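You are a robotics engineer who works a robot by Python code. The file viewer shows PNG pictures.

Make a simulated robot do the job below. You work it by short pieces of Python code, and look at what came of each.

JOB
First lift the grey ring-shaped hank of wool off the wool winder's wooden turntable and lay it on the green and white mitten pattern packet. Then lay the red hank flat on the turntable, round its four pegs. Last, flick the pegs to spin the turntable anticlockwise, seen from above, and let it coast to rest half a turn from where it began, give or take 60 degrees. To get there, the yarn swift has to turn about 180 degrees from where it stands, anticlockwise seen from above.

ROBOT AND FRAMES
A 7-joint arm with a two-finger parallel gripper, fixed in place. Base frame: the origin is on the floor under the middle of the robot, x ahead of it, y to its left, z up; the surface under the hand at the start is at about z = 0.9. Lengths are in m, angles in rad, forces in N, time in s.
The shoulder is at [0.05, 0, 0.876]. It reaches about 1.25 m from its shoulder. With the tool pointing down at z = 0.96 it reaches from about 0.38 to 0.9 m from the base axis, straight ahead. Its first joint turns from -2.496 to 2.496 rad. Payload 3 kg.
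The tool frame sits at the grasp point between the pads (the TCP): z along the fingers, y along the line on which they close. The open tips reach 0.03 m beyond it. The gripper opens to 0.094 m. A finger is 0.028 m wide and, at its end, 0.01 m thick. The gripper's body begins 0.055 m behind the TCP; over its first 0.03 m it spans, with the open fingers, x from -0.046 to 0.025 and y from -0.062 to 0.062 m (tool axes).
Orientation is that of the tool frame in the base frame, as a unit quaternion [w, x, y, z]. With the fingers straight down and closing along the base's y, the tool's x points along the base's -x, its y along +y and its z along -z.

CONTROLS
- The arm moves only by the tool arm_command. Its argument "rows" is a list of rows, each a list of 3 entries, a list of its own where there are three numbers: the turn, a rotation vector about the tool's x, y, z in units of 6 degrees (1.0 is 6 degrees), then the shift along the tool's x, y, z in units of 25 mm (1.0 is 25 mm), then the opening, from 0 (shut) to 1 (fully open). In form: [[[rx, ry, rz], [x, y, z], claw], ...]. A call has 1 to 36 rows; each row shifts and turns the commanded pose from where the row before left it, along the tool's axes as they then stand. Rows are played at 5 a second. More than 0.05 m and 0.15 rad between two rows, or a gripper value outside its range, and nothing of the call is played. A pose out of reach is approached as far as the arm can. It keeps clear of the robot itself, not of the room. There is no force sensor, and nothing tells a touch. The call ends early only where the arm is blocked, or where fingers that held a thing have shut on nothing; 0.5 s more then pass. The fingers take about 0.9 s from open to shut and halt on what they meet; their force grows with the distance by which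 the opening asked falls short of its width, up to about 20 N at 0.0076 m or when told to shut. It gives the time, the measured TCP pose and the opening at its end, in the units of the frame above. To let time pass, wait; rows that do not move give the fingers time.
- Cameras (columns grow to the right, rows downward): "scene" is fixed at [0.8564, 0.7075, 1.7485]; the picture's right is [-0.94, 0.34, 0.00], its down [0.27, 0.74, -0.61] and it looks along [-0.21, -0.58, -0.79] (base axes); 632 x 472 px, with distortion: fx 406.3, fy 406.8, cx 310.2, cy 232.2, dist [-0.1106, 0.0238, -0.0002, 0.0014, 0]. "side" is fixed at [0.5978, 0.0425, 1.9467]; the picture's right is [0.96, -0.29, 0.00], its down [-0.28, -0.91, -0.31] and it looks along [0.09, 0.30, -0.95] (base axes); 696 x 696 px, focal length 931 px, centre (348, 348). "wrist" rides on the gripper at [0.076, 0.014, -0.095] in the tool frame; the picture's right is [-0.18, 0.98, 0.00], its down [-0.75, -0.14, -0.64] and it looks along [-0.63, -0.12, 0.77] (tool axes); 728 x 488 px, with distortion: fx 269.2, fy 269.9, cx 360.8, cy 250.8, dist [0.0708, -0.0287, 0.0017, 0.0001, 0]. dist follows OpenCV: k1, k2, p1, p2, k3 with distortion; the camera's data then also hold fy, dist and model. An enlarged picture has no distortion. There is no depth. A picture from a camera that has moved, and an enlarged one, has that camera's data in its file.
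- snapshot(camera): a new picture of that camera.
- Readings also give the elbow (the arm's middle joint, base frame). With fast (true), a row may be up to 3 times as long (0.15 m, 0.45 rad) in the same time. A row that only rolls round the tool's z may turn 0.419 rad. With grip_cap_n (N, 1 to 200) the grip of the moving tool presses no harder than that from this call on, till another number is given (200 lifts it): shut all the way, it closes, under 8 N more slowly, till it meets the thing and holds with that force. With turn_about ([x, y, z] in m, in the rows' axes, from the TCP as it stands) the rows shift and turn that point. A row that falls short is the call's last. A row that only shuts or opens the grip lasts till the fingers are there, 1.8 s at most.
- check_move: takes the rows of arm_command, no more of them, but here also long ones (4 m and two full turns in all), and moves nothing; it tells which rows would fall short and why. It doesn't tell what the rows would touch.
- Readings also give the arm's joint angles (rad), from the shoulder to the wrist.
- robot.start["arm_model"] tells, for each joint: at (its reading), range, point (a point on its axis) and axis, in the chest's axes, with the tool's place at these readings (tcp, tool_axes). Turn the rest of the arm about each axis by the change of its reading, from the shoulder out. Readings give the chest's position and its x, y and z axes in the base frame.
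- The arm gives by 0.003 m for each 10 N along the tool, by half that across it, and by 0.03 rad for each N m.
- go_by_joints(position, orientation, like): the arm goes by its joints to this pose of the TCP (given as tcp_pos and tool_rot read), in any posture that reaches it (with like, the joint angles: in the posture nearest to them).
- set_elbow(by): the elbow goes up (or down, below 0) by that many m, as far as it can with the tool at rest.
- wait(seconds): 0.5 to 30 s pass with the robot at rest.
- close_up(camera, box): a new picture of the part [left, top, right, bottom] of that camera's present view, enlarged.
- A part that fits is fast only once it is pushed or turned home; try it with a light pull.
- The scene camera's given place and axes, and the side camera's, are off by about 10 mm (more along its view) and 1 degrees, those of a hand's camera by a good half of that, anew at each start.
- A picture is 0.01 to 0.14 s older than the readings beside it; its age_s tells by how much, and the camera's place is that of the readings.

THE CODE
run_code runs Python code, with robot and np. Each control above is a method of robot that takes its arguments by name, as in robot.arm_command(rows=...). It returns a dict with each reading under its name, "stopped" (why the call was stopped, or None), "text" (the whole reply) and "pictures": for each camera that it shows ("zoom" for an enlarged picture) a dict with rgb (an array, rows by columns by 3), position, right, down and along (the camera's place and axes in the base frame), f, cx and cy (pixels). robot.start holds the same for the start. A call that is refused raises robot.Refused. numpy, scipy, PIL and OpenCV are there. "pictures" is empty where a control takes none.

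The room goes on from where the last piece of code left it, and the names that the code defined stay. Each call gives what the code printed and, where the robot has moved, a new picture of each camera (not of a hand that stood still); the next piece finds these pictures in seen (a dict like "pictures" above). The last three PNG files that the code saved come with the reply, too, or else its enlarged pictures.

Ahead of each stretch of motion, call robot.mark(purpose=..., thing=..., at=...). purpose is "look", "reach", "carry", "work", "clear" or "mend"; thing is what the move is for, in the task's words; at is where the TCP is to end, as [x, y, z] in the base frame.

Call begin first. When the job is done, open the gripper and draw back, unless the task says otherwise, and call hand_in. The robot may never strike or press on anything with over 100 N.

Request:
begin()

```text
The code runs in /workdir/runs/start0.
time_s: 0.0
tcp_pos: [0.512, -0.2029, 1.2247]
tool_rot: [0.0, -0.001, 1.0, 0.0]
width: 0.0939
joint angles: [0.379, 0.061, 0.024, 0.333, -0.049, 0.541, -0.391]
elbow: [0.2649, -0.0998, 1.5213]
chest position: [0.0001, -0.0003, 0.961]
chest axes: [[1.0, 0.0004, -0.0001], [-0.0004, 1.0, 0.0], [0.0001, 0.0, 1.0]]
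at 0 s; pictures: scene, wrist, side
```

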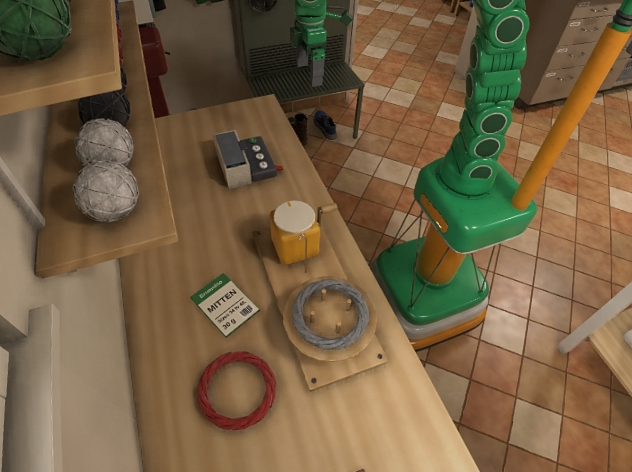

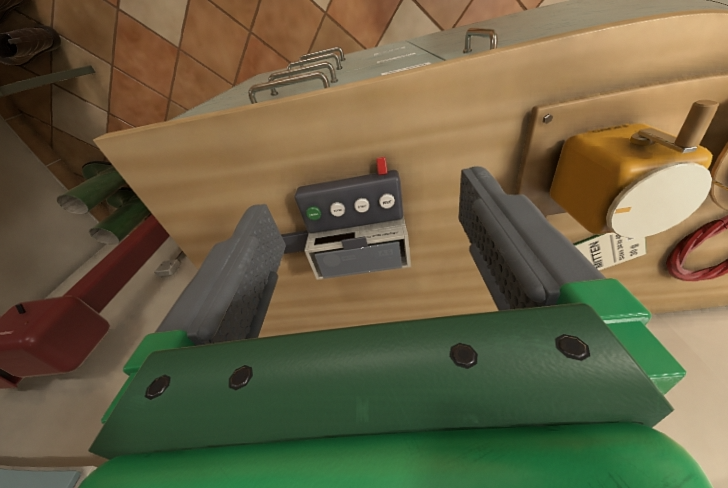

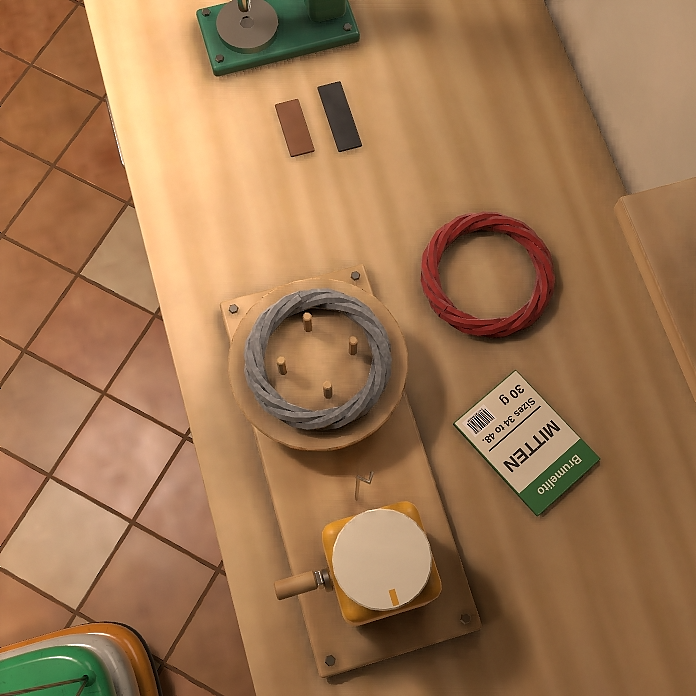

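```python
from PIL import Image
import cv2
s=robot.start
print({k:v for k,v in s.items() if k!='pictures'})
for c,p in s['pictures'].items():
    print(c,{k:v for k,v in p.items() if k!='rgb'})
z1=robot.close_up(camera='side',box=[210,250,430,470])
z2=robot.close_up(camera='scene',box=[265,255,405,395])
z3=robot.close_up(camera='scene',box=[175,260,315,440])
for z in (z1,z2,z3):
    p=z['pictures']['zoom']; print(p['rgb'].shape,{k:v for k,v in p.items() if k!='rgb'})
```

```text
{'stopped': None, 'text': 'time_s: 0.0\ntcp_pos: [0.512, -0.2029, 1.2247]\ntool_rot: [0.0, -0.001, 1.0, 0.0]\nwidth: 0.0939\njoint angles: [0.379, 0.061, 0.024, 0.333, -0.049, 0.541, -0.391]\nelbow: [0.2649, -0.0998, 1.5213]\nchest position: [0.0001, -0.0003, 0.961]\nchest axes: [[1.0, 0.0004, -0.0001], [-0.0004, 1.0, 0.0], [0.0001, 0.0, 1.0]]', 'time_s': 0.0, 'tcp_pos': [0.512, -0.2029, 1.2247], 'tool_rot': [0.0, -0.001, 1.0, 0.0], 'width': 0.0939, 'joint angles': [0.379, 0.061, 0.024, 0.333, -0.049, 0.541, -0.391], 'elbow': [0.2649, -0.0998, 1.5213], 'chest position': [0.0001, -0.0003, 0.961], 'chest axes': [[1.0, 0.0004, -0.0001], [-0.0004, 1.0, 0.0], [0.0001, 0.0, 1.0]], 'arm_model': {'at': [0.37856, 0.06178, 0.02478, 0.33301, -0.04852, 0.54158, -0.39078], 'range': [[-2.46091, 2.46091], [-0.41888, 0.64577], [-0.62832, 0.62832], [-0.29671, 0.64577], [-2.86234, 2.86234], [-0.68068, 0.68068], [-3.00197, 3.00197]], 'point': [[0.05, 0.0, -0.0848], [0.064, -0.0056, 0.1631], [0.0912, -0.0186, 0.3239], [0.2655, -0.1022, 0.5599], [0.341, -0.1333, 0.5643], [0.5107, -0.203, 0.4595], [0.5106, -0.203, 0.3995]], 'axis': [[0.0001, 0.0, -1.0], [1.1089, 2.7875, 0.0001], [1.8266, -0.7266, -0.368], [1.5105, 3.6987, 0.1944], [0.9235, -0.3799, 0.0535], [1.1414, 2.7744, 0.0005], [-0.0002, 0.0003, -1.0]], 'slides':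 [False, False, False, False, False, False, False], 'tcp': [0.5106, -0.203, 0.2645], 'tool_axes': [[-1.0, -0.0005, 0.0002], [-0.0005, 1.0, 0.0003], [-0.0002, 0.0003, -1.0]]}}
scene {'position': array([0.8564, 0.7075, 1.7485]), 'right': array([-0.9399,  0.3414,  0.    ]), 'down': array([ 0.2693,  0.7412, -0.6149]), 'along': array([-0.21  , -0.5779, -0.7886]), 'f': 406.3, 'cx': 310.2, 'cy': 232.2, 'fy': 406.8, 'dist': array([-0.1106,  0.0238, -0.0002,  0.0014,  0.    ]), 'model': 'radial', 'age_s': 0.037}
wrist {'position': array([ 0.4365, -0.1895,  1.3192]), 'right': array([0.1836, 0.983 , 0.001 ]), 'down': array([ 0.7544, -0.1417,  0.6408]), 'along': array([ 0.6301, -0.1169, -0.7676]), 'f': 269.2, 'cx': 360.8, 'cy': 250.8, 'fy': 269.9, 'dist': array([ 0.0708, -0.0287,  0.0017,  0.0001,  0.    ]), 'model': 'radial', 'age_s': 0.024}
side {'position': array([0.5978, 0.0425, 1.9467]), 'right': array([ 0.9565, -0.2917,  0.    ]), 'down': array([-0.2772, -0.909 , -0.3113]), 'along': array([ 0.0908,  0.2977, -0.9503]), 'f': 930.9, 'cx': 348.0, 'cy': 348.0, 'age_s': 0.05}
(696, 696, 3) {'position': array([0.5978, 0.0425, 1.9467]), 'right': array([ 0.9565, -0.2917,  0.    ]), 'down': array([-0.2772, -0.909 , -0.3113]), 'along': array([ 0.0908,  0.2977, -0.9503]), 'f': 2945.0, 'cx': 436.6, 'cy': 310.0, 'age_s': 0.05}
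(472, 632, 3) {'position': array([0.8564, 0.7075, 1.7485]), 'right': array([-0.9399,  0.3414,  0.    ]), 'down': array([ 0.2693,  0.7412, -0.6149]), 'along': array([-0.21  , -0.5779, -0.7886]), 'f': 1336.5, 'cx': 232.4, 'cy': -75.2, 'age_s': 0.037}
(472, 632, 3) {'position': array([0.8564, 0.7075, 1.7485]), 'right': array([-0.9399,  0.3414,  0.    ]), 'down': array([ 0.2693,  0.7412, -0.6149]), 'along': array([-0.21  , -0.5779, -0.7886]), 'f': 1015.5, 'cx': 486.5, 'cy': -69.4, 'age_s': 0.037}
at 0 s; pictures: 002_zoom.png, 003_zoom.png, 004_zoom.png
```

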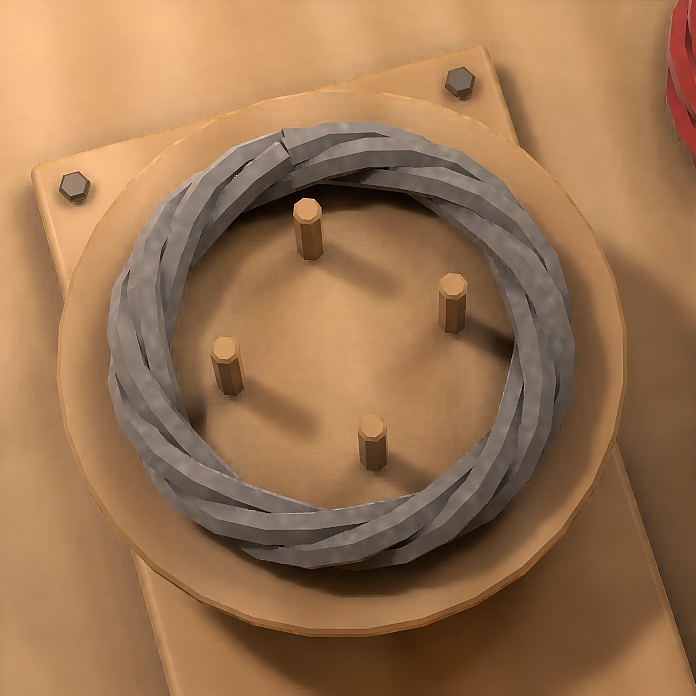

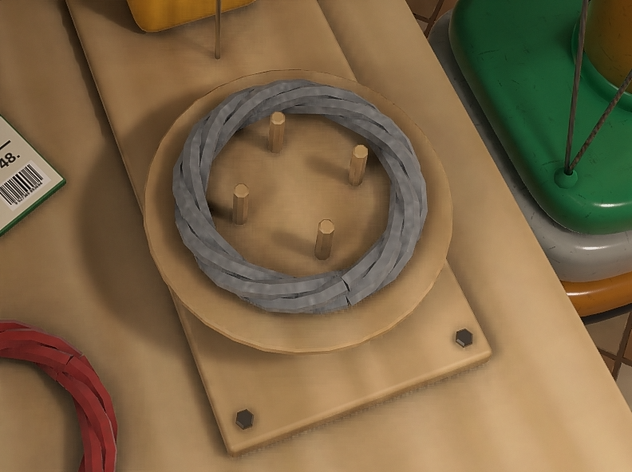

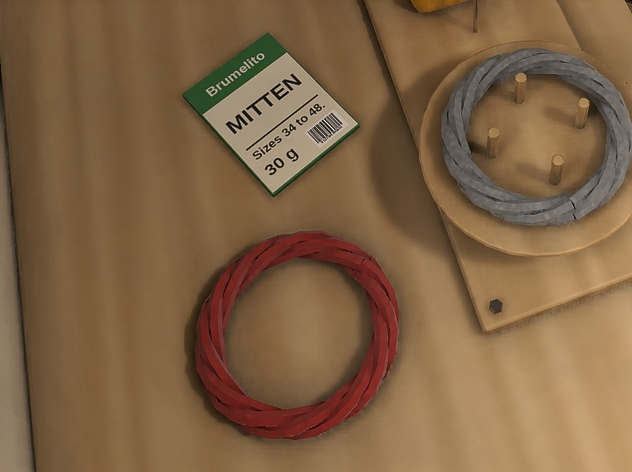

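```python
Z1,Z2,Z3=[z['pictures']['zoom'] for z in (z1,z2,z3)]
S0=s['pictures']
def ray(p,u,v):
    fx=p['f'];fy=p.get('fy',fx)
    if p.get('dist') is not None:
        K=np.array([[fx,0,p['cx']],[0,fy,p['cy']],[0,0,1.]])
        x,y=cv2.undistortPointsIter(np.array([[[u,v]]],float),K,np.array(p['dist'],float),None,None,(3,100,1e-9))[0,0]
    else:
        x,y=(u-p['cx'])/fx,(v-p['cy'])/fy
    d=np.array(p['along'])+x*np.array(p['right'])+y*np.array(p['down'])
    return np.array(p['position'],float),d/np.linalg.norm(d)
def onz(p,u,v,z):
    o,d=ray(p,u,v); return o+d*(z-o[2])/d[2]
def tri(*obs):
    A=np.zeros((3,3));b=np.zeros(3);R=[]
    for p,u,v in obs:
        o,d=ray(p,u,v);M=np.eye(3)-np.outer(d,d);A+=M;b+=M@o;R.append((o,M))
    X=np.linalg.solve(A,b)
    return X,[round(float(np.linalg.norm(M@(X-o))),4) for o,M in R]
def proj(p,X):
    X=np.atleast_2d(X)-np.array(p['position'])
    c=np.stack([X@np.array(p['right']),X@np.array(p['down']),X@np.array(p['along'])],1)
    fx=p['f'];fy=p.get('fy',fx)
    K=np.array([[fx,0,p['cx']],[0,fy,p['cy']],[0,0,1.]])
    d=np.array(p['dist'],float) if p.get('dist') is not None else np.zeros(5)
    return cv2.projectPoints(c,np.zeros(3),np.zeros(3),K,d)[0][:,0]
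np.set_printoptions(precision=4,suppress=True)
pairs={'A':((307,210),(326,225)),'B':((453,285),(240,190)),'C':((372,427),(277,117)),'D':((225,349),(360,151)),
'Ab':((311,250),(323,253)),'Bb':((453,323),(240,218)),'Cb':((374,459),(276,147)),'Db':((231,385),(356,180)),
'boltL':((74,185),(464,337)),'boltR':((460,80),(244,418)),'seam':((287,150),(346,290))}
for k,(a,b) in pairs.items(): print(k,*tri((Z1,*a),(Z2,*b)))
pk={'p1':((517,370),(274,194)),'p2':((454,422),(359,125)),'p3':((537,516),(268,33)),'p4':((600,460),(183,94))}
for k,(a,b) in pk.items(): print(k,*tri((S0['side'],*a),(Z3,*b)))
z4=robot.close_up(camera='side',box=[405,195,575,365])
z5=robot.close_up(camera='scene',box=[270,0,370,100])
z6=robot.close_up(camera='side',box=[255,440,495,680])
```

```text
A [0.6676 0.3896 0.98  ] [0.0108, 0.0108]
B [0.709  0.3489 0.9791] [0.0113, 0.0113]
C [0.6677 0.3078 0.9792] [0.0115, 0.0115]
D [0.6267 0.3491 0.9791] [0.0111, 0.0111]
Ab [0.6672 0.3896 0.9383] [0.0107, 0.0107]
Bb [0.7088 0.3483 0.9379] [0.0111, 0.0111]
Cb [0.6674 0.3077 0.9382] [0.0114, 0.0114]
Db [0.626  0.3487 0.9377] [0.0112, 0.0112]
boltL [0.5912 0.4568 0.8909] [0.0115, 0.0115]
boltR [0.7454 0.4566 0.8904] [0.0113, 0.0113]
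seam [0.6677 0.4233 0.9548] [0.0097, 0.0097]
p1 [0.8978 0.29   0.8739] [0.0112, 0.0112]
p2 [0.8054 0.2504 0.8747] [0.0127, 0.0127]
p3 [0.8629 0.1185 0.8712] [0.0142, 0.0142]
p4 [0.9562 0.1588 0.871 ] [0.0136, 0.0136]
at 0 s; pictures: 005_zoom.png, 006_zoom.png, 007_zoom.png
```

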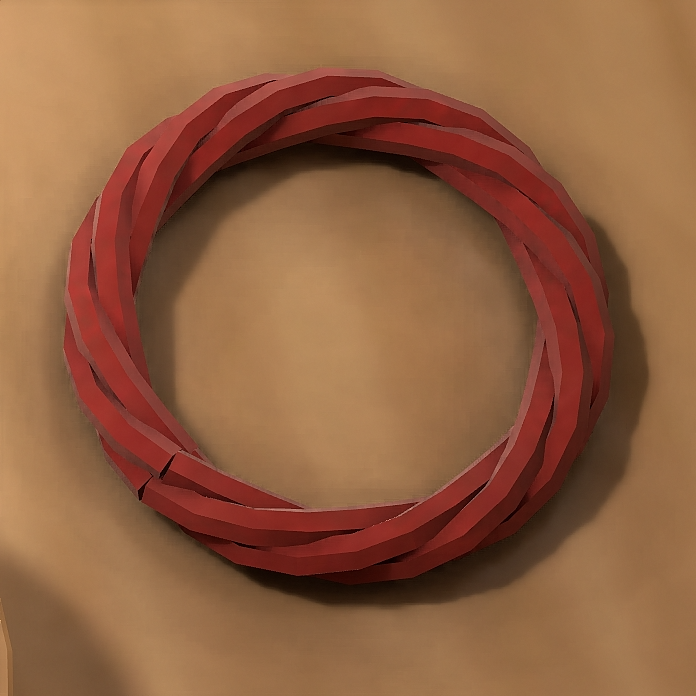

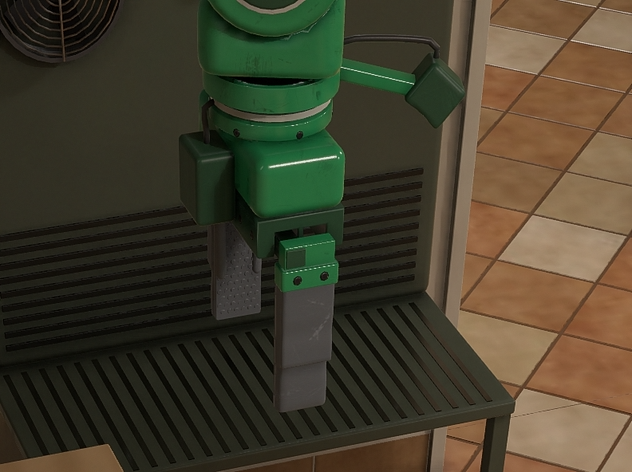

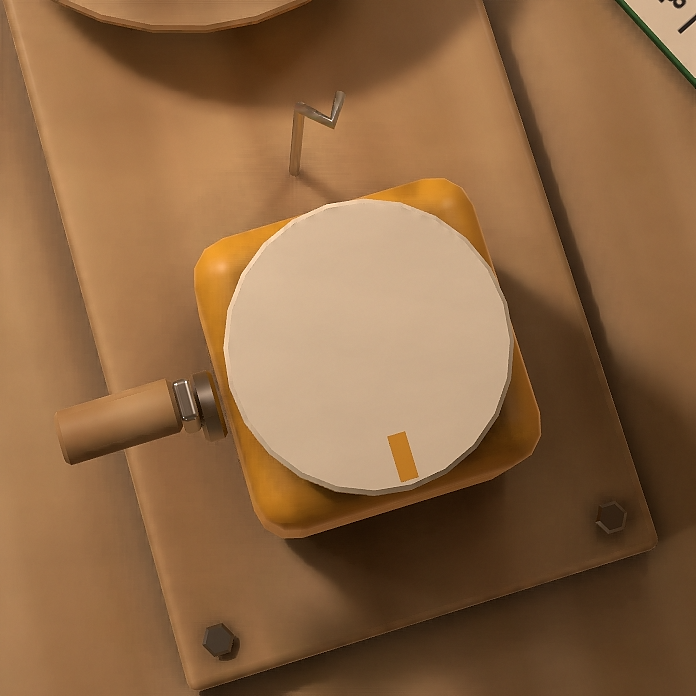

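```python
Z4,Z5,Z6=[z['pictures']['zoom'] for z in (z4,z5,z6)]
def cu(c,b): return robot.close_up(camera=c,box=b)['pictures']['zoom']
Z7=cu('wrist',[500,80,728,290])
Z8=cu('scene',[200,120,360,280])
Z9=cu('wrist',[270,140,440,290])
print(tri((S0['side'],617,200),(S0['scene'],178,238)))
```

```text
(array([0.9113, 0.3083, 1.276 ]), [0.0069, 0.0069])
at 0 s; pictures: 008_zoom.png, 009_zoom.png, 010_zoom.png
```

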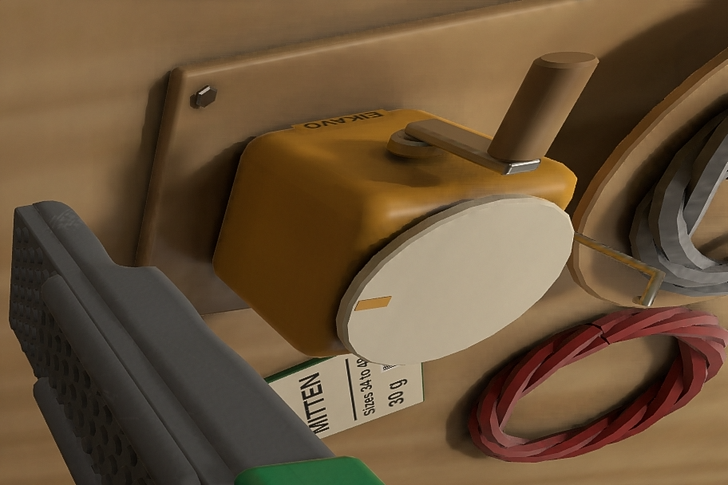

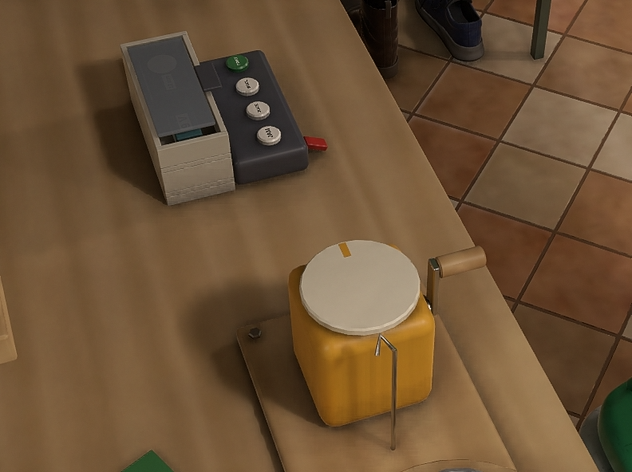

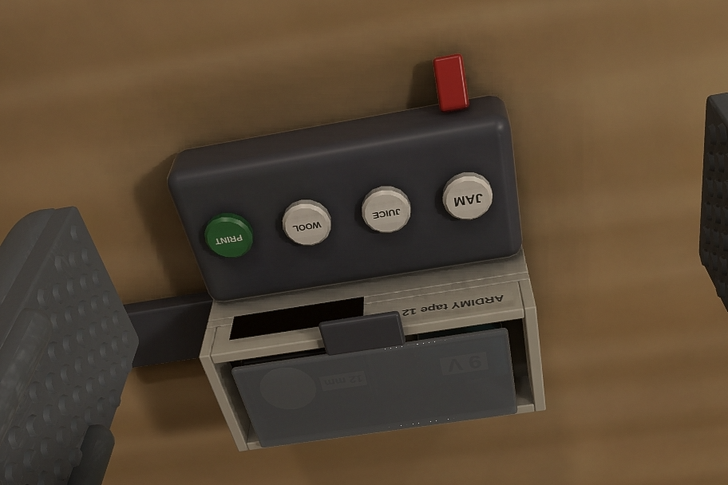

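```python
from scipy.spatial.transform import Rotation as Rot
from scipy.optimize import least_squares
def q2R(q): return Rot.from_quat([q[1],q[2],q[3],q[0]]).as_matrix()
def R2q(R):
    q=Rot.from_matrix(R).as_quat(); return [q[3],q[0],q[1],q[2]]
T0=(np.array(s['tcp_pos']),q2R(s['tool_rot']))
def tag(p,n): p['cam']=n; return p
for p in (Z1,Z4,Z6,S0['side']): tag(p,'side')
for p in (Z2,Z3,Z5,Z8,S0['scene']): tag(p,'scene')
for p in (Z7,Z9,S0['wrist']): tag(p,'wrist')
CI={'side':0,'scene':1,'wrist':2}
def corr(p,c=None):
    c=CAL if c is None else c
    k=c[CI[p['cam']]]
    M=np.stack([p['right'],p['down'],p['along']],1)
    M2=M@Rot.from_rotvec(k[3:]).as_matrix()
    q={a:b for a,b in p.items()}
    q['position']=np.array(p['position'])+M@k[:3]
    q['right'],q['down'],q['along']=M2.T
    return q
PTS={k:[(Z1,*a),(Z2,*b)] for k,(a,b) in pairs.items() if k!='seam'}
PTS.update({k:[(S0['side'],*a),(Z3,*b)] for k,(a,b) in pk.items()})
PTS['p1'].append((Z7,424,401))
PTS['bolt3']=[(Z6,218,639),(Z7,205,97)]
PTS['bolt4']=[(Z6,611,516),(Z8,254,332)]
PTS['mark']=[(Z6,403,457),(Z8,345,249.5),(Z7,373,304)]
PTS['wirebase']=[(Z6,294,174),(Z8,393,449)]
PTS['wiretop']=[(Z6,300,105),(Z8,395,348),(Z7,659,273)]
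PTS['b1']=[(Z8,237,61),(Z9,229,237)]
PTS['b2']=[(Z8,247.5,85),(Z9,307,224)]
PTS['b3']=[(Z8,258,109),(Z9,386,211)]
PTS['b4']=[(Z8,269,134),(Z9,468,197)]
PTS['shelf']=[(S0['side'],618,198),(S0['scene'],177,235)]
KN=[(Z5,303,408,T0[0]+T0[1]@np.array([0,0.056,0.03])),(Z5,239,316.5,T0[0]+T0[1]@np.array([0,-0.047,0.03]))]
for o in KN: print(proj(o[0],o[3]),o[1:3])
for x in (-.014,.014):
  for y in (-.047,.047): print(x,y,proj(S0['wrist'],T0[0]+T0[1]@np.array([x,y,0.03])))
LEVEL=[['A','B','C','D'],['Ab','Bb','Cb','Db'],['boltL','boltR','bolt3','bolt4'],['p1','p2','p3','p4']]
def BA():
    global CAL,XP
    names=list(PTS)
    x0=np.concatenate([np.zeros(18)]+[tri(*PTS[n])[0] for n in names])
    def res(x,verbose=False):
        c=x[:18].reshape(3,6);X=dict(zip(names,x[18:].reshape(-1,3)));r=[]
        for i,sc in enumerate((1,1,.55)):
            r+=list(c[i]/(sc*np.array([.007,.007,.012,.011,.011,.011])))
        cache={}
        def cc(p):
            if id(p) not in cache: cache[id(p)]=corr(p,c)
            return cache[id(p)]
        for n in names:
            for p,u,v in PTS[n]:
                e=(proj(cc(p),X[n])[0]-[u,v]); r+=list(e/1.5)
                if verbose and np.abs(e).max()>2.5: print('big',n,p['cam'],e)
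        for p,u,v,P in KN:
            e=(proj(cc(p),P)[0]-[u,v]); r+=list(e/2.5)
            if verbose: print('kn',p['cam'],e)
        for L in LEVEL:
            z=np.array([X[n][2] for n in L]); r+=list((z-z.mean())/.001)
        return np.array(r)
    o=least_squares(res,x0,loss='soft_l1',f_scale=2,x_scale=0.01)
    res(o.x,True)
    CAL=o.x[:18].reshape(3,6);XP=dict(zip(names,o.x[18:].reshape(-1,3)))
    cov=np.linalg.inv(o.jac.T@o.jac);sd=np.sqrt(np.diag(cov))[18:].reshape(-1,3)
    print(CAL,o.cost)
    for n,e in zip(names,sd): print(n,XP[n],e)
BA()
```

```text
[[329.1716 372.8709]] (303, 408)
[[266.4402 282.936 ]] (239, 316.5)
-0.014 -0.047 [[287.641  244.6357]]
-0.014 0.047 [[451.3018 219.4212]]
0.014 -0.047 [[268.1985 203.2076]]
0.014 0.047 [[453.1033 170.8016]]
kn scene [-1.2397 -0.9057]
kn scene [0.7777 0.2456]
[[ 0.0015 -0.0004 -0.0059  0.0013  0.0057 -0.0121]
 [ 0.0011 -0.0062 -0.0003  0.0111  0.0155 -0.0037]
 [-0.0006  0.0019  0.002   0.0007 -0.0031  0.0007]] 7.83684619774001
A [0.663  0.3851 1.0025] [0.0034 0.0049 0.0042]
B [0.7035 0.3451 1.0023] [0.0034 0.0046 0.0042]
C [0.6631 0.3045 1.0023] [0.0031 0.0043 0.0042]
D [0.6229 0.3449 1.0021] [0.0032 0.0045 0.0042]
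Ab [0.6628 0.3847 0.9624] [0.0035 0.0049 0.0044]
Bb [0.7036 0.3444 0.9624] [0.0035 0.0047 0.0044]
Cb [0.663  0.3043 0.9625] [0.0032 0.0044 0.0044]
Db [0.6223 0.3444 0.9622] [0.0033 0.0046 0.0044]
boltL [0.5876 0.4506 0.9161] [0.0038 0.0055 0.0047]
boltR [0.7389 0.4507 0.9164] [0.0041 0.0056 0.0047]
p1 [0.888  0.2879 0.9028] [0.0044 0.0048 0.0052]
p2 [0.798  0.2483 0.9026] [0.0039 0.0045 0.0052]
p3 [0.8541 0.1199 0.9024] [0.0039 0.0042 0.0052]
p4 [0.9449 0.1598 0.9024] [0.0046 0.0045 0.0052]
bolt3 [0.5882 0.0374 0.9162] [0.0025 0.0034 0.0046]
bolt4 [0.7394 0.0377 0.9166] [0.0029 0.0037 0.0046]
mark [0.6633 0.0751 1.0397] [0.0024 0.0033 0.0036]
wirebase [0.6633 0.1926 0.9103] [0.003  0.0039 0.0049]
wiretop [0.663  0.1938 1.0494] [0.0027 0.0037 0.0038]
b1 [ 0.6583 -0.3116  0.9381] [0.0025 0.0049 0.0048]
b2 [ 0.6585 -0.271   0.9375] [0.0024 0.0045 0.0047]
b3 [ 0.6586 -0.2308  0.9374] [0.0024 0.0041 0.0046]
b4 [ 0.6584 -0.1899  0.9375] [0.0024 0.0039 0.0045]
shelf [0.9037 0.3054 1.2974] [0.0042 0.0045 0.0045]
at 0 s; pictures: none, as the robot has not moved
```

```python
def circ(P):
    P=np.array(P)[:,:2];A=np.c_[2*P,np.ones(len(P))];b=(P**2).sum(1)
    x=np.linalg.lstsq(A,b,rcond=None)[0];return x[:2],np.sqrt(x[2]+x[:2]@x[:2])
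def fit(p,px,z): return circ([onz(corr(p),u,v,z) for u,v in px])
print('disc',fit(Z1,[(340,90),(58,370),(626,350),(330,630),(500,135),(150,166),(120,535),(545,555)],0.9624))
print('grey out',fit(Z1,[(350,121),(108,350),(574,350),(340,570),(500,175),(160,203),(160,490),(520,490)],0.974))
print('grey in',fit(Z1,[(330,184),(172,350),(513,350),(330,510),(470,235),(200,255),(200,440),(470,455)],0.974))
print('red out',fit(Z4,[(340,68),(65,320),(612,340),(350,584),(530,140),(130,147),(130,485),(545,500)],0.911))
print('red in',fit(Z4,[(330,143),(135,320),(537,330),(340,510),(480,205),(185,198),(185,440),(480,458)],0.911))
print('red out scene',fit(Z3,[(310,231),(196,345),(399,325),(285,439),(375,262),(225,270),(220,410),(365,405)],0.911))
print('red in scene',fit(Z3,[(305,261),(223,340),(372,330),(290,408),(350,280),(245,287),(240,388),(345,385)],0.911))
print('packet',np.mean([XP[k] for k in ('p1','p2','p3','p4')],0))
sc=corr(S0['scene'])
for uv in [(121,72),(121,88),(177,241),(134,0)]:
    o,d=ray(sc,*uv);print(uv,o+d*(0.9037-o[0])/d[0],o+d*(0.305-o[1])/d[1])
def draw(p,curves,name):
    im=p['rgb'].copy();q=corr(p)
    for P in curves:
        for u,v in proj(q,P):
            if abs(u)<3000 and abs(v)<3000: cv2.circle(im,(int(round(u)),int(round(v))),1,(0,255,255),-1)
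    Image.fromarray(im).save(name)
def ring(c,r,z,n=90):
    t=np.linspace(0,2*np.pi,n);return np.c_[c[0]+r*np.cos(t),c[1]+r*np.sin(t),np.full(n,z)]
```

```text
disc (array([0.6633, 0.3441]), np.float64(0.10001267297138175))
grey out (array([0.6636, 0.3459]), np.float64(0.08195391882306226))
grey in (array([0.6634, 0.3443]), np.float64(0.059746222024636114))
red out (array([0.8946, 0.4115]), np.float64(0.08205387507458015))
red in (array([0.8931, 0.4102]), np.float64(0.05902835766280639))
red out scene (array([0.8945, 0.4117]), np.float64(0.08100794944578765))
red in scene (array([0.8956, 0.4136]), np.float64(0.058277707841995784))
packet [0.8712 0.204  0.9025]
(121, 72) [0.9037 0.2678 1.5322] [0.8994 0.305  1.551 ]
(121, 88) [0.9037 0.312  1.5383] [0.9046 0.305  1.5345]
(177, 241) [0.9037 0.3254 1.3077] [0.9064 0.305  1.2838]
(134, 0) [ 0.9037 -0.6104  1.2975] [0.8689 0.305  1.6146]
at 0 s; pictures: none, as the robot has not moved
```

```python
from scipy.spatial.transform import Slerp
from scipy.interpolate import CubicSpline, PchipInterpolator
RD=np.diag([-1.,1,-1])
def ori(yaw,lean=0,ldir=None):
    R=Rot.from_euler('z',yaw,degrees=True).as_matrix()@RD
    if lean:
        a=np.radians(yaw+90 if ldir is None else ldir); d=np.array([np.cos(a),np.sin(a),0])
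        R=Rot.from_rotvec(np.cross([0,0,-1.],d)*np.radians(lean)).as_matrix()@R   # fingers point toward d
    return R
def torows(start,poses):
    p,R=start;rows=[]
    for p2,R2,g in poses:
        rv=Rot.from_matrix(R.T@R2).as_rotvec();t=R.T@(np.array(p2)-p)
        rows.append([[float(a) for a in np.degrees(rv)/6],[float(a) for a in t/0.025],float(g)]);p,R=np.array(p2),R2
    return rows
CUR=(T0[0].copy(),T0[1].copy())
def rim(c,ang,z,r=0.0705): return np.array([c[0]+r*np.cos(np.radians(ang)),c[1]+r*np.sin(np.radians(ang)),z])
TC=np.array([0.6633,0.3447]);RC=np.array([0.894,0.4113]);PC=np.array([0.8712,0.204])
for n,p,R in [('grey',rim(TC,225,0.9955),ori(-45)),('packet',rim(PC,225,0.936),ori(-45)),('packet hi',rim(PC,225,1.06),ori(-45)),
   ('red225',rim(RC,225,0.933),ori(-45)),('red205',rim(RC,205,0.933),ori(-65)),('red205 hi',rim(RC,205,1.0),ori(-65)),('red205 l8',rim(RC,205,0.933),ori(-65,8)),('red205 l8 hi',rim(RC,205,1.04),ori(-65,8))]:
    r=robot.check_move(rows=torows(CUR,[(p,R,0.5)]));print(n,p,r['text'])
```

```text
grey [0.6134 0.2948 0.9955] every row is in reach
packet [0.8213 0.1541 0.936 ] every row is in reach
packet hi [0.8213 0.1541 1.06  ] every row is in reach
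red225 [0.8441 0.3614 0.933 ] would fall short: row 1 (row 1: joint 6 at its end (1 is at the shoulder); short by 0.022 m and 0.017 rad; no clear posture reaches the last pose from here; it does with the tool turned by [0.262, 0.0, 0.0] rad about the base axes)
red205 [0.8301 0.3815 0.933 ] would fall short: row 1 (row 1: joint 6 at its end (1 is at the shoulder); short by 0.014 m and 0.017 rad; no clear posture reaches the last pose from here; it does with the tool turned by [0.244, -0.087, 0.0] rad about the base axes)
red205 hi [0.8301 0.3815 1.    ] would fall short: row 1 (row 1: joint 6 at its end (1 is at the shoulder); short by 0.043 m and 0.07 rad; no clear posture reaches the last pose from here; it does with the tool turned by [0.244, -0.087, 0.0] rad about the base axes)
red205 l8 [0.8301 0.3815 0.933 ] every row is in reach
red205 l8 hi [0.8301 0.3815 1.04  ] would fall short: row 1 (row 1: joint 6 at its end (1 is at the shoulder); short by 0.006 m and 0.0 rad; no clear posture reaches the last pose from here; it does with the tool turned by [0.244, -0.087, 0.017] rad about the base axes)
at 0 s; pictures: scene, wrist, side
```

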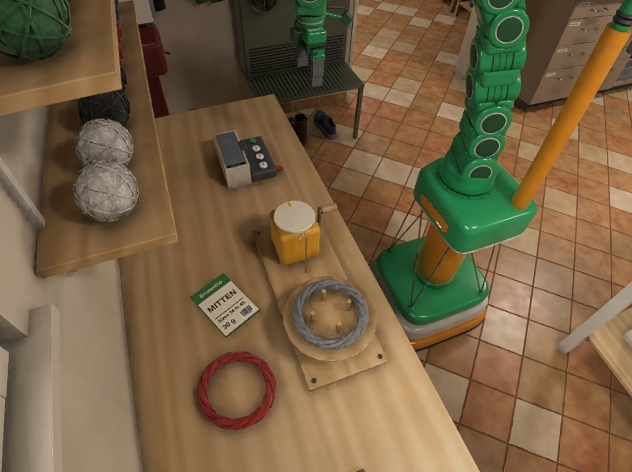

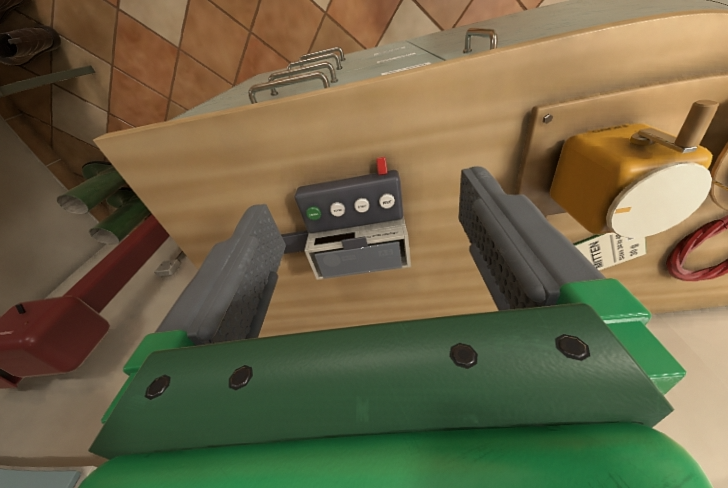

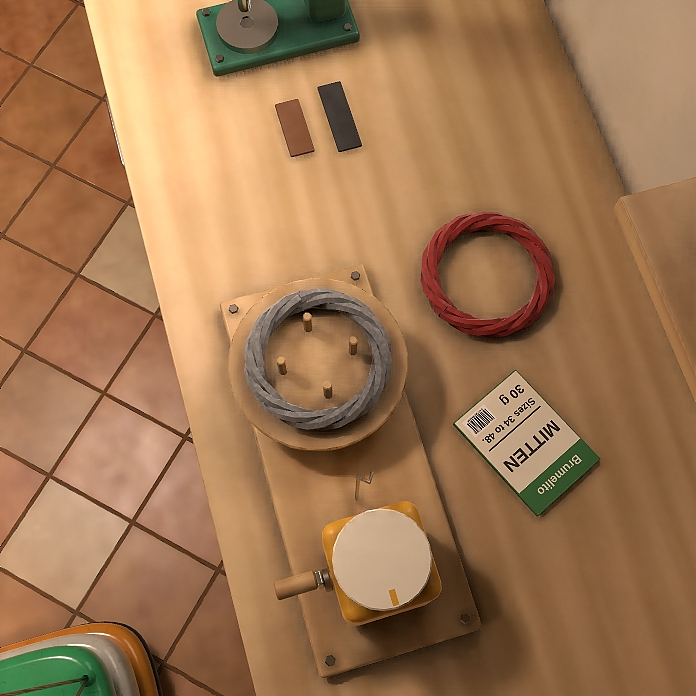

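```python
from scipy.interpolate import BSpline
def path(ctrl,R2,g1,g2,vmax=0.042,acc=0.014,start=None,rspan=(0,1),gspan=(0,1),dec=None):
    p0,R0=CUR if start is None else start
    C=np.array([p0]+[np.array(c,float) for c in ctrl]);k=min(2,len(C)-1)
    kn=np.r_[np.zeros(k),np.linspace(0,1,len(C)-k+1),np.ones(k)]
    P=BSpline(kn,C,k)(np.linspace(0,1,800));sl=np.r_[0,np.cumsum(np.linalg.norm(np.diff(P,axis=0),axis=1))];L=sl[-1]
    dec=dec or acc
    ss=np.linspace(0,L,2001);sm=(ss[1:]+ss[:-1])/2
    v=np.minimum(vmax,np.minimum(np.sqrt(2*acc*sm),np.sqrt(2*dec*(L-sm))));t=np.r_[0,np.cumsum(np.diff(ss)/v)]
    n=int(np.ceil(t[-1]));si=np.interp(np.linspace(0,t[-1],n+1)[1:],t,ss)
    sp=Slerp([0,1],Rot.from_matrix([R0,R2]));out=[]
    for a in si:
        f=np.clip((a/L-rspan[0])/(rspan[1]-rspan[0]),0,1);fg=np.clip((a/L-gspan[0])/(gspan[1]-gspan[0]),0,1)
        out.append((np.array([np.interp(a,sl,P[:,i]) for i in range(3)]),sp(f).as_matrix(),g1+(g2-g1)*fg))
    return out
def play(poses,**kw):
    global CUR,LAST
    rows=torows(CUR,poses)
    c=robot.check_move(rows=rows)['text']
    if 'every row is in reach' not in c: raise Exception(c)
    r=robot.arm_command(rows=rows,**kw);LAST=r
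    CUR=(np.array(poses[-1][0]),poses[-1][1])
    print(len(rows),'rows',r['text'],'\nstopped',r['stopped'],'\nerr',np.array(r['tcp_pos'])-CUR[0],np.degrees(Rot.from_matrix(CUR[1].T@q2R(r['tool_rot'])).as_rotvec()))
    return r
G=rim(TC,225,0.9955)
robot.mark(purpose='reach',thing='grey hank of wool',at=G.tolist())
P=path([(0.56,0.05,1.21),(G[0],G[1],1.17),(G[0],G[1],1.06)],ori(-45),1,0.52,rspan=(0,0.85),gspan=(0.2,0.8))
r=play(P)
```

```text
17 rows time_s: 3.9
tcp_pos: [0.6115, 0.2947, 1.0623]
tool_rot: [0.0, 0.383, 0.924, -0.001]
width: 0.0488
joint angles: [-0.017, 0.159, -0.354, 0.281, 0.623, 0.482, 1.089]
elbow: [0.3682, 0.2174, 1.396]
joints allow a turn about the tool's z of: [1.92, -4.363]
chest position: [0.0001, -0.0002, 0.961]
chest axes: [[1.0, 0.0004, -0.0001], [-0.0004, 1.0, -0.0001], [0.0001, 0.0001, 1.0]] 
stopped None 
err [-0.0019 -0.0001  0.0023] [ 0.1058 -0.0438  0.0282]
at 4 s; pictures: scene, wrist, side
```

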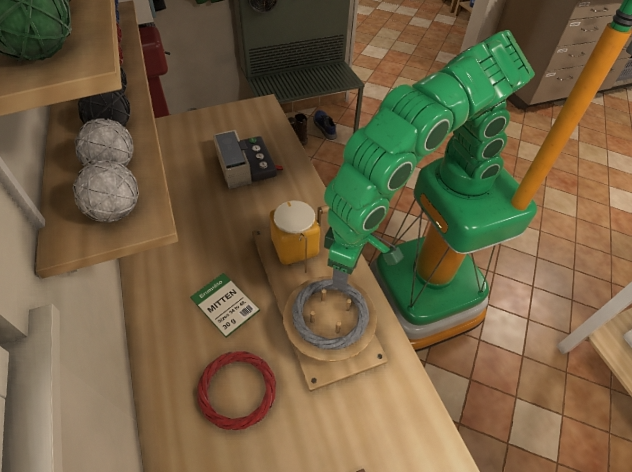

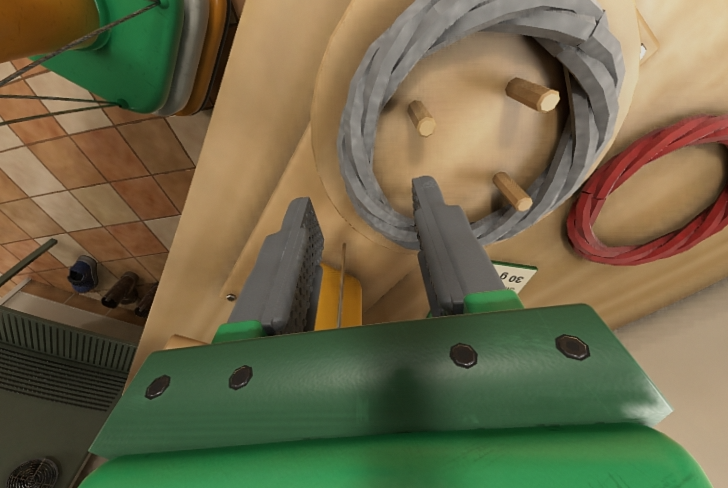

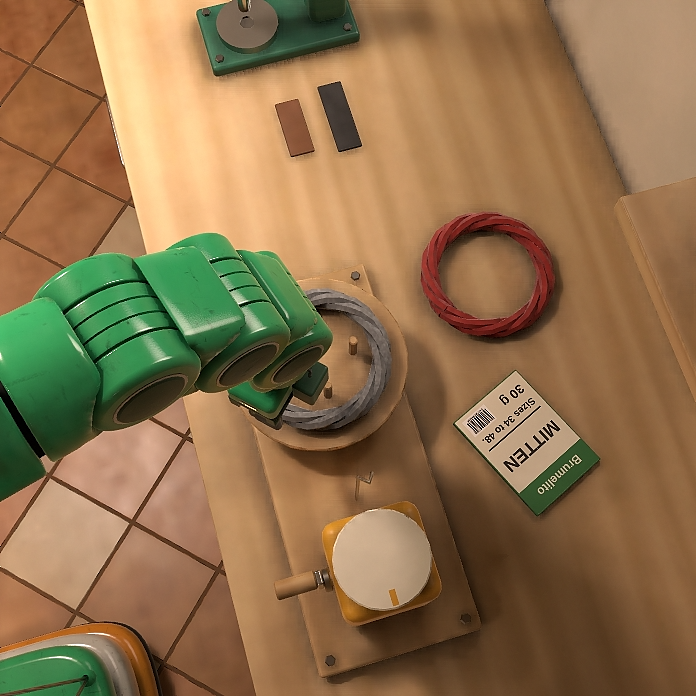

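```python
T1=(np.array(r['tcp_pos']),q2R(r['tool_rot']))
def cu(c,b): return tag(robot.close_up(camera=c,box=b)['pictures']['zoom'],c)
W1=tag(seen['wrist'],'wrist')
Z10=cu('wrist',[380,60,620,290])
Z11=cu('scene',[305,240,385,320])
Z12=cu('wrist',[210,160,450,320])
for k in ('A','B','D','Ab','Bb','Db','p1','p2'): print(k,proj(corr(Z10),XP[k]))
for k in ('bolt3','wirebase'): print(k,proj(corr(Z12),XP[k]))
for y in (-.0244,.0244,.0334):
  for x in (-.013,.013): print(x,y,proj(corr(Z11),T1[0]+T1[1]@np.array([x,y,0.03])),proj(corr(Z12),T1[0]+T1[1]@np.array([x,y,0.03])))
print(robot.snapshot(camera='side')['text'])
```

```text
A [[476.8154  67.981 ]]
B [[429.1884 284.8361]]
D [[226.8783 117.1854]]
Ab [[400.5669  40.0654]]
Bb [[373.7107 230.1921]]
Db [[197.4031  81.4812]]
p1 [[454.0685 432.1322]]
p2 [[297.7099 408.4152]]
bolt3 [[ 75.3295 403.3206]]
wirebase [[413.877  237.9692]]
-0.013 -0.0244 [[309.4561 125.3036]] [[333.1579 223.932 ]]
0.013 -0.0244 [[375.8947 150.5408]] [[289.0798  98.1616]]
-0.013 0.0244 [[258.5676 228.2968]] [[599.302  182.7482]]
0.013 0.0244 [[326.8167 255.1679]] [[586.8988  46.1384]]
-0.013 0.0334 [[248.8142 248.0366]] [[650.7144 174.7925]]
0.013 0.0334 [[317.4076 275.2267]] [[644.7621  36.0308]]
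taken
at 4 s; pictures: 023_zoom.png, 024_zoom.png, 025_zoom.png
```

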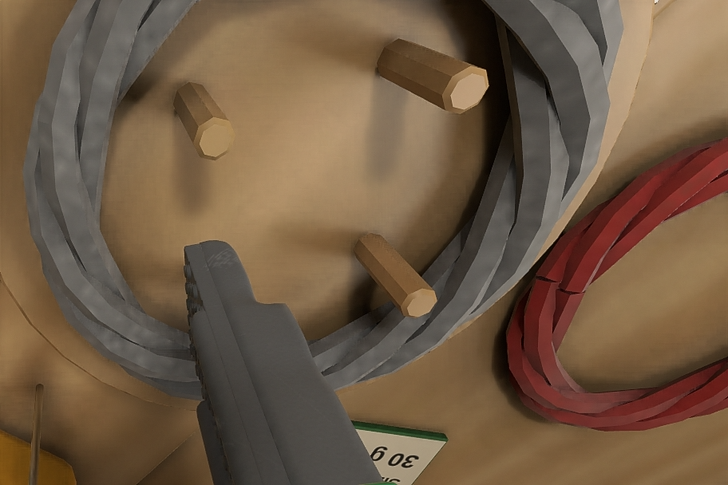

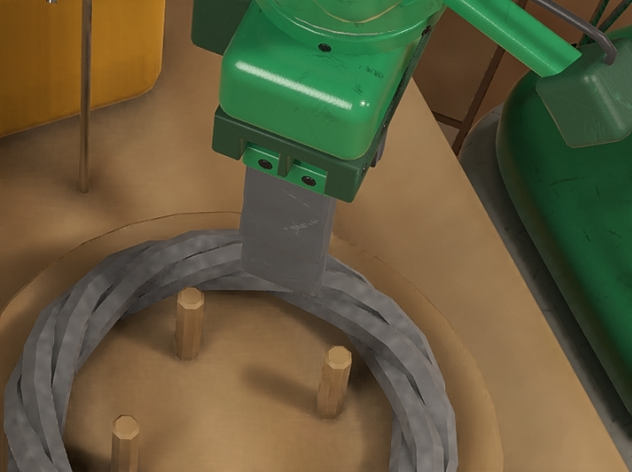

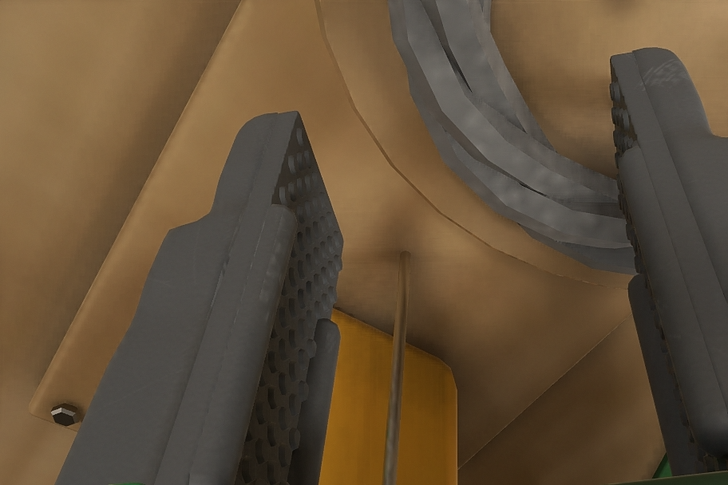

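```python
PTS['A'].append((Z10,469,90));PTS['B'].append((Z10,421,303));PTS['D'].append((Z10,216,140))
PTS['Ab'].append((Z10,394,59));PTS['Bb'].append((Z10,369,246));PTS['Db'].append((Z10,190,98))
PTS['p1'].append((Z10,448,440))
PTS['bolt3'].append((Z12,65,415));PTS['wirebase'].append((Z12,405,256))
def tp(T,v): return T[0]+T[1]@np.array(v)
KN+= [(Z12,298,111,tp(T1,[0.013,-0.0256,0.03])),(Z12,611,56,tp(T1,[0.013,0.0256,0.03])),(Z12,343,236,tp(T1,[-0.013,-0.0256,0.03]))]
BA()
Z13=cu('scene',[322,268,358,298])
for y,z in ((.0256,.03),(.0344,.03),(.0444,.012)):
  for x in (-.013,.013): print(x,y,proj(corr(Z13),tp(T1,[x,y,z])))
```

```text
kn scene [-2.1125  0.9767]
kn scene [-0.4409  0.6551]
kn wrist [-0.6509 -0.2376]
kn wrist [1.8158 0.2545]
kn wrist [-2.4436 -0.1723]
[[ 0.0006  0.003  -0.0045  0.0004  0.0048 -0.0116]
 [ 0.0019 -0.0134  0.0086  0.0086  0.0162 -0.0058]
 [-0.0039 -0.0002  0.0028  0.0005  0.0011  0.002 ]] 14.383347868141763
A [0.6598 0.38   1.0058] [0.0008 0.0006 0.0016]
B [0.7    0.3401 1.0054] [0.0008 0.0006 0.0015]
C [0.66   0.2998 1.0055] [0.0007 0.0008 0.0017]
D [0.6199 0.3396 1.0055] [0.0006 0.0006 0.0016]
Ab [0.6597 0.3795 0.9663] [0.0007 0.0006 0.0018]
Bb [0.7003 0.3396 0.9663] [0.0008 0.0007 0.0017]
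Cb [0.6598 0.2996 0.9661] [0.0007 0.0008 0.0018]
Db [0.6194 0.3396 0.9657] [0.0006 0.0007 0.0018]
boltL [0.5848 0.4449 0.9197] [0.0009 0.001  0.0017]
boltR [0.7351 0.445  0.9199] [0.001  0.0009 0.0018]
p1 [0.8828 0.2835 0.9061] [0.0012 0.0011 0.0022]
p2 [0.7937 0.2442 0.9056] [0.0013 0.0015 0.0024]
p3 [0.8496 0.1167 0.9054] [0.0014 0.0019 0.0024]
p4 [0.9397 0.1563 0.9054] [0.0016 0.0019 0.0024]
bolt3 [0.585  0.0343 0.9192] [0.0008 0.0013 0.0013]
bolt4 [0.7357 0.0347 0.9196] [0.0009 0.0014 0.0018]
mark [0.6602 0.072  1.0408] [0.0007 0.0012 0.0015]
wirebase [0.66   0.1884 0.9155] [0.0006 0.001  0.0017]
wiretop [0.6599 0.1901 1.0508] [0.0007 0.0011 0.0018]
b1 [ 0.6556 -0.3118  0.9388] [0.0016 0.0015 0.0026]
b2 [ 0.6557 -0.2716  0.9383] [0.0015 0.0013 0.0024]
b3 [ 0.6558 -0.2317  0.9383] [0.0014 0.0012 0.0023]
b4 [ 0.6555 -0.1911  0.9385] [0.0014 0.0011 0.0021]
shelf [0.8991 0.3008 1.2987] [0.0021 0.0019 0.0034]
-0.013 0.0256 [[241.9586 226.8745]]
0.013 0.0256 [[407.0598 292.7359]]
-0.013 0.0344 [[218.7389 273.9259]]
0.013 0.0344 [[384.6608 340.5553]]
-0.013 0.0444 [[199.2114 263.608 ]]
0.013 0.0444 [[369.0626 331.7955]]
at 4 s; pictures: 027_zoom.png
```

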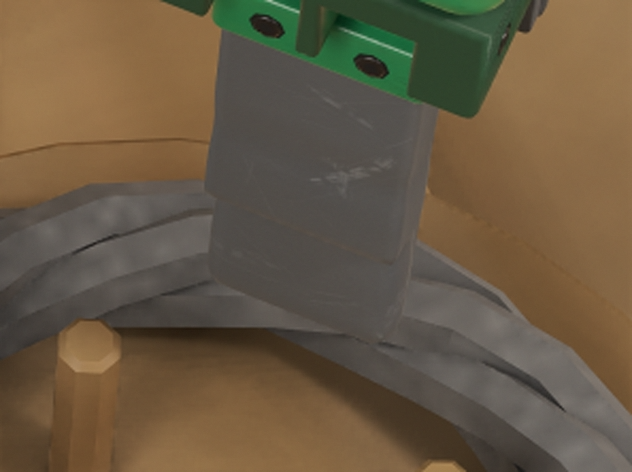

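```python
KN.append((Z13,295,309.5,tp(T1,[0,0.0344,0.03])))
import io,contextlib
with contextlib.redirect_stdout(io.StringIO()): BA()
TC=np.mean([XP[k] for k in 'ABCD'],0)[:2];ZT=np.mean([XP[k+'b'][2] for k in 'ABCD']);PC=np.mean([XP[k] for k in ('p1','p2','p3','p4')],0)
print(TC,ZT,PC)
go=fit(Z1,[(350,121),(108,350),(574,350),(340,570),(500,175),(160,203),(160,490),(520,490)],ZT+.011)
gi=fit(Z1,[(330,184),(172,350),(513,350),(330,510),(470,235),(200,255),(200,440),(470,455)],ZT+.011)
print(go,gi)
GC=(go[0]+gi[0])/2
CUR=(T1[0].copy(),CUR[1])
G=rim(GC,225,ZT+0.033,0.070)
P=path([G],ori(-45),.52,.52,vmax=0.025,acc=0.01)
P+=[(G,ori(-45),.52),(G,ori(-45),0)]
r=play(P)
```

```text
[0.6594 0.3402] 0.9672289157867081 [0.866  0.2009 0.9066]
(array([0.6599, 0.3414]), np.float64(0.0813804675763312)) (array([0.6597, 0.3398]), np.float64(0.05932876655708477))
7 rows time_s: 6.0
tcp_pos: [0.6109, 0.2909, 0.9992]
tool_rot: [0.002, 0.382, 0.924, 0.001]
width: 0.02
joint angles: [-0.031, 0.168, -0.386, 0.316, 0.686, 0.433, 1.035]
elbow: [0.3773, 0.2326, 1.3606]
joints allow a turn about the tool's z of: [1.92, -4.363]
chest position: [0.0001, -0.0002, 0.961]
chest axes: [[1.0, 0.0004, -0.0001], [-0.0004, 1.0, -0.0001], [0.0001, 0.0001, 1.0]] 
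stopped None 
err [ 0.0006 -0.0002 -0.001 ] [-0.1936 -0.1679 -0.0776]
at 6 s; pictures: scene, wrist, side
```

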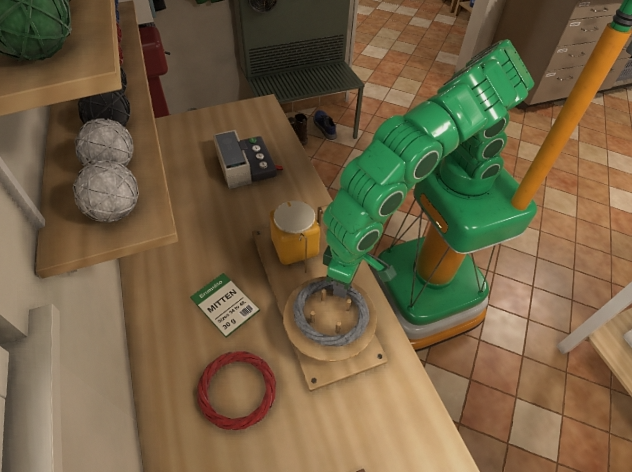

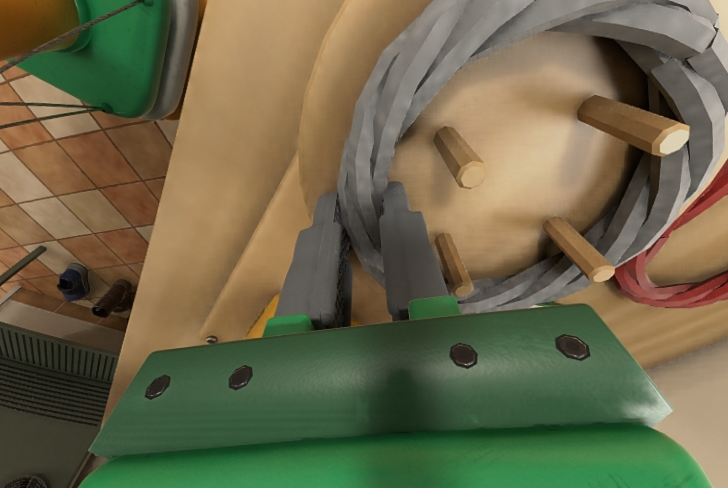

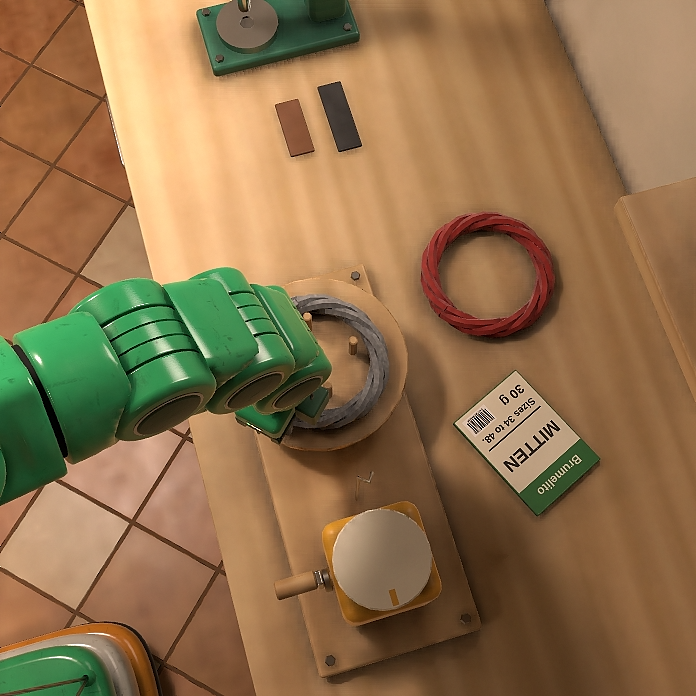

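```python
T2=(np.array(r['tcp_pos']),q2R(r['tool_rot']))
W2=tag(seen['wrist'],'wrist')
Z14=cu('side',[210,250,430,470]);Z15=cu('scene',[265,255,405,395]);Z16=cu('wrist',[320,30,728,310])
for k in ('A','B','C','D','Ab','Bb','Cb','Db'): print(k,proj(corr(Z16),XP[k]))
```

```text
A [[600.9634 202.0106]]
B [[484.8097 420.7646]]
C [[259.2231 449.6428]]
D [[275.6692 258.4157]]
Ab [[459.3704 148.5652]]
Bb [[402.1545 337.0885]]
Cb [[223.2063 362.1638]]
Db [[224.2386 191.2069]]
at 6 s; pictures: 031_zoom.png, 032_zoom.png, 033_zoom.png
```

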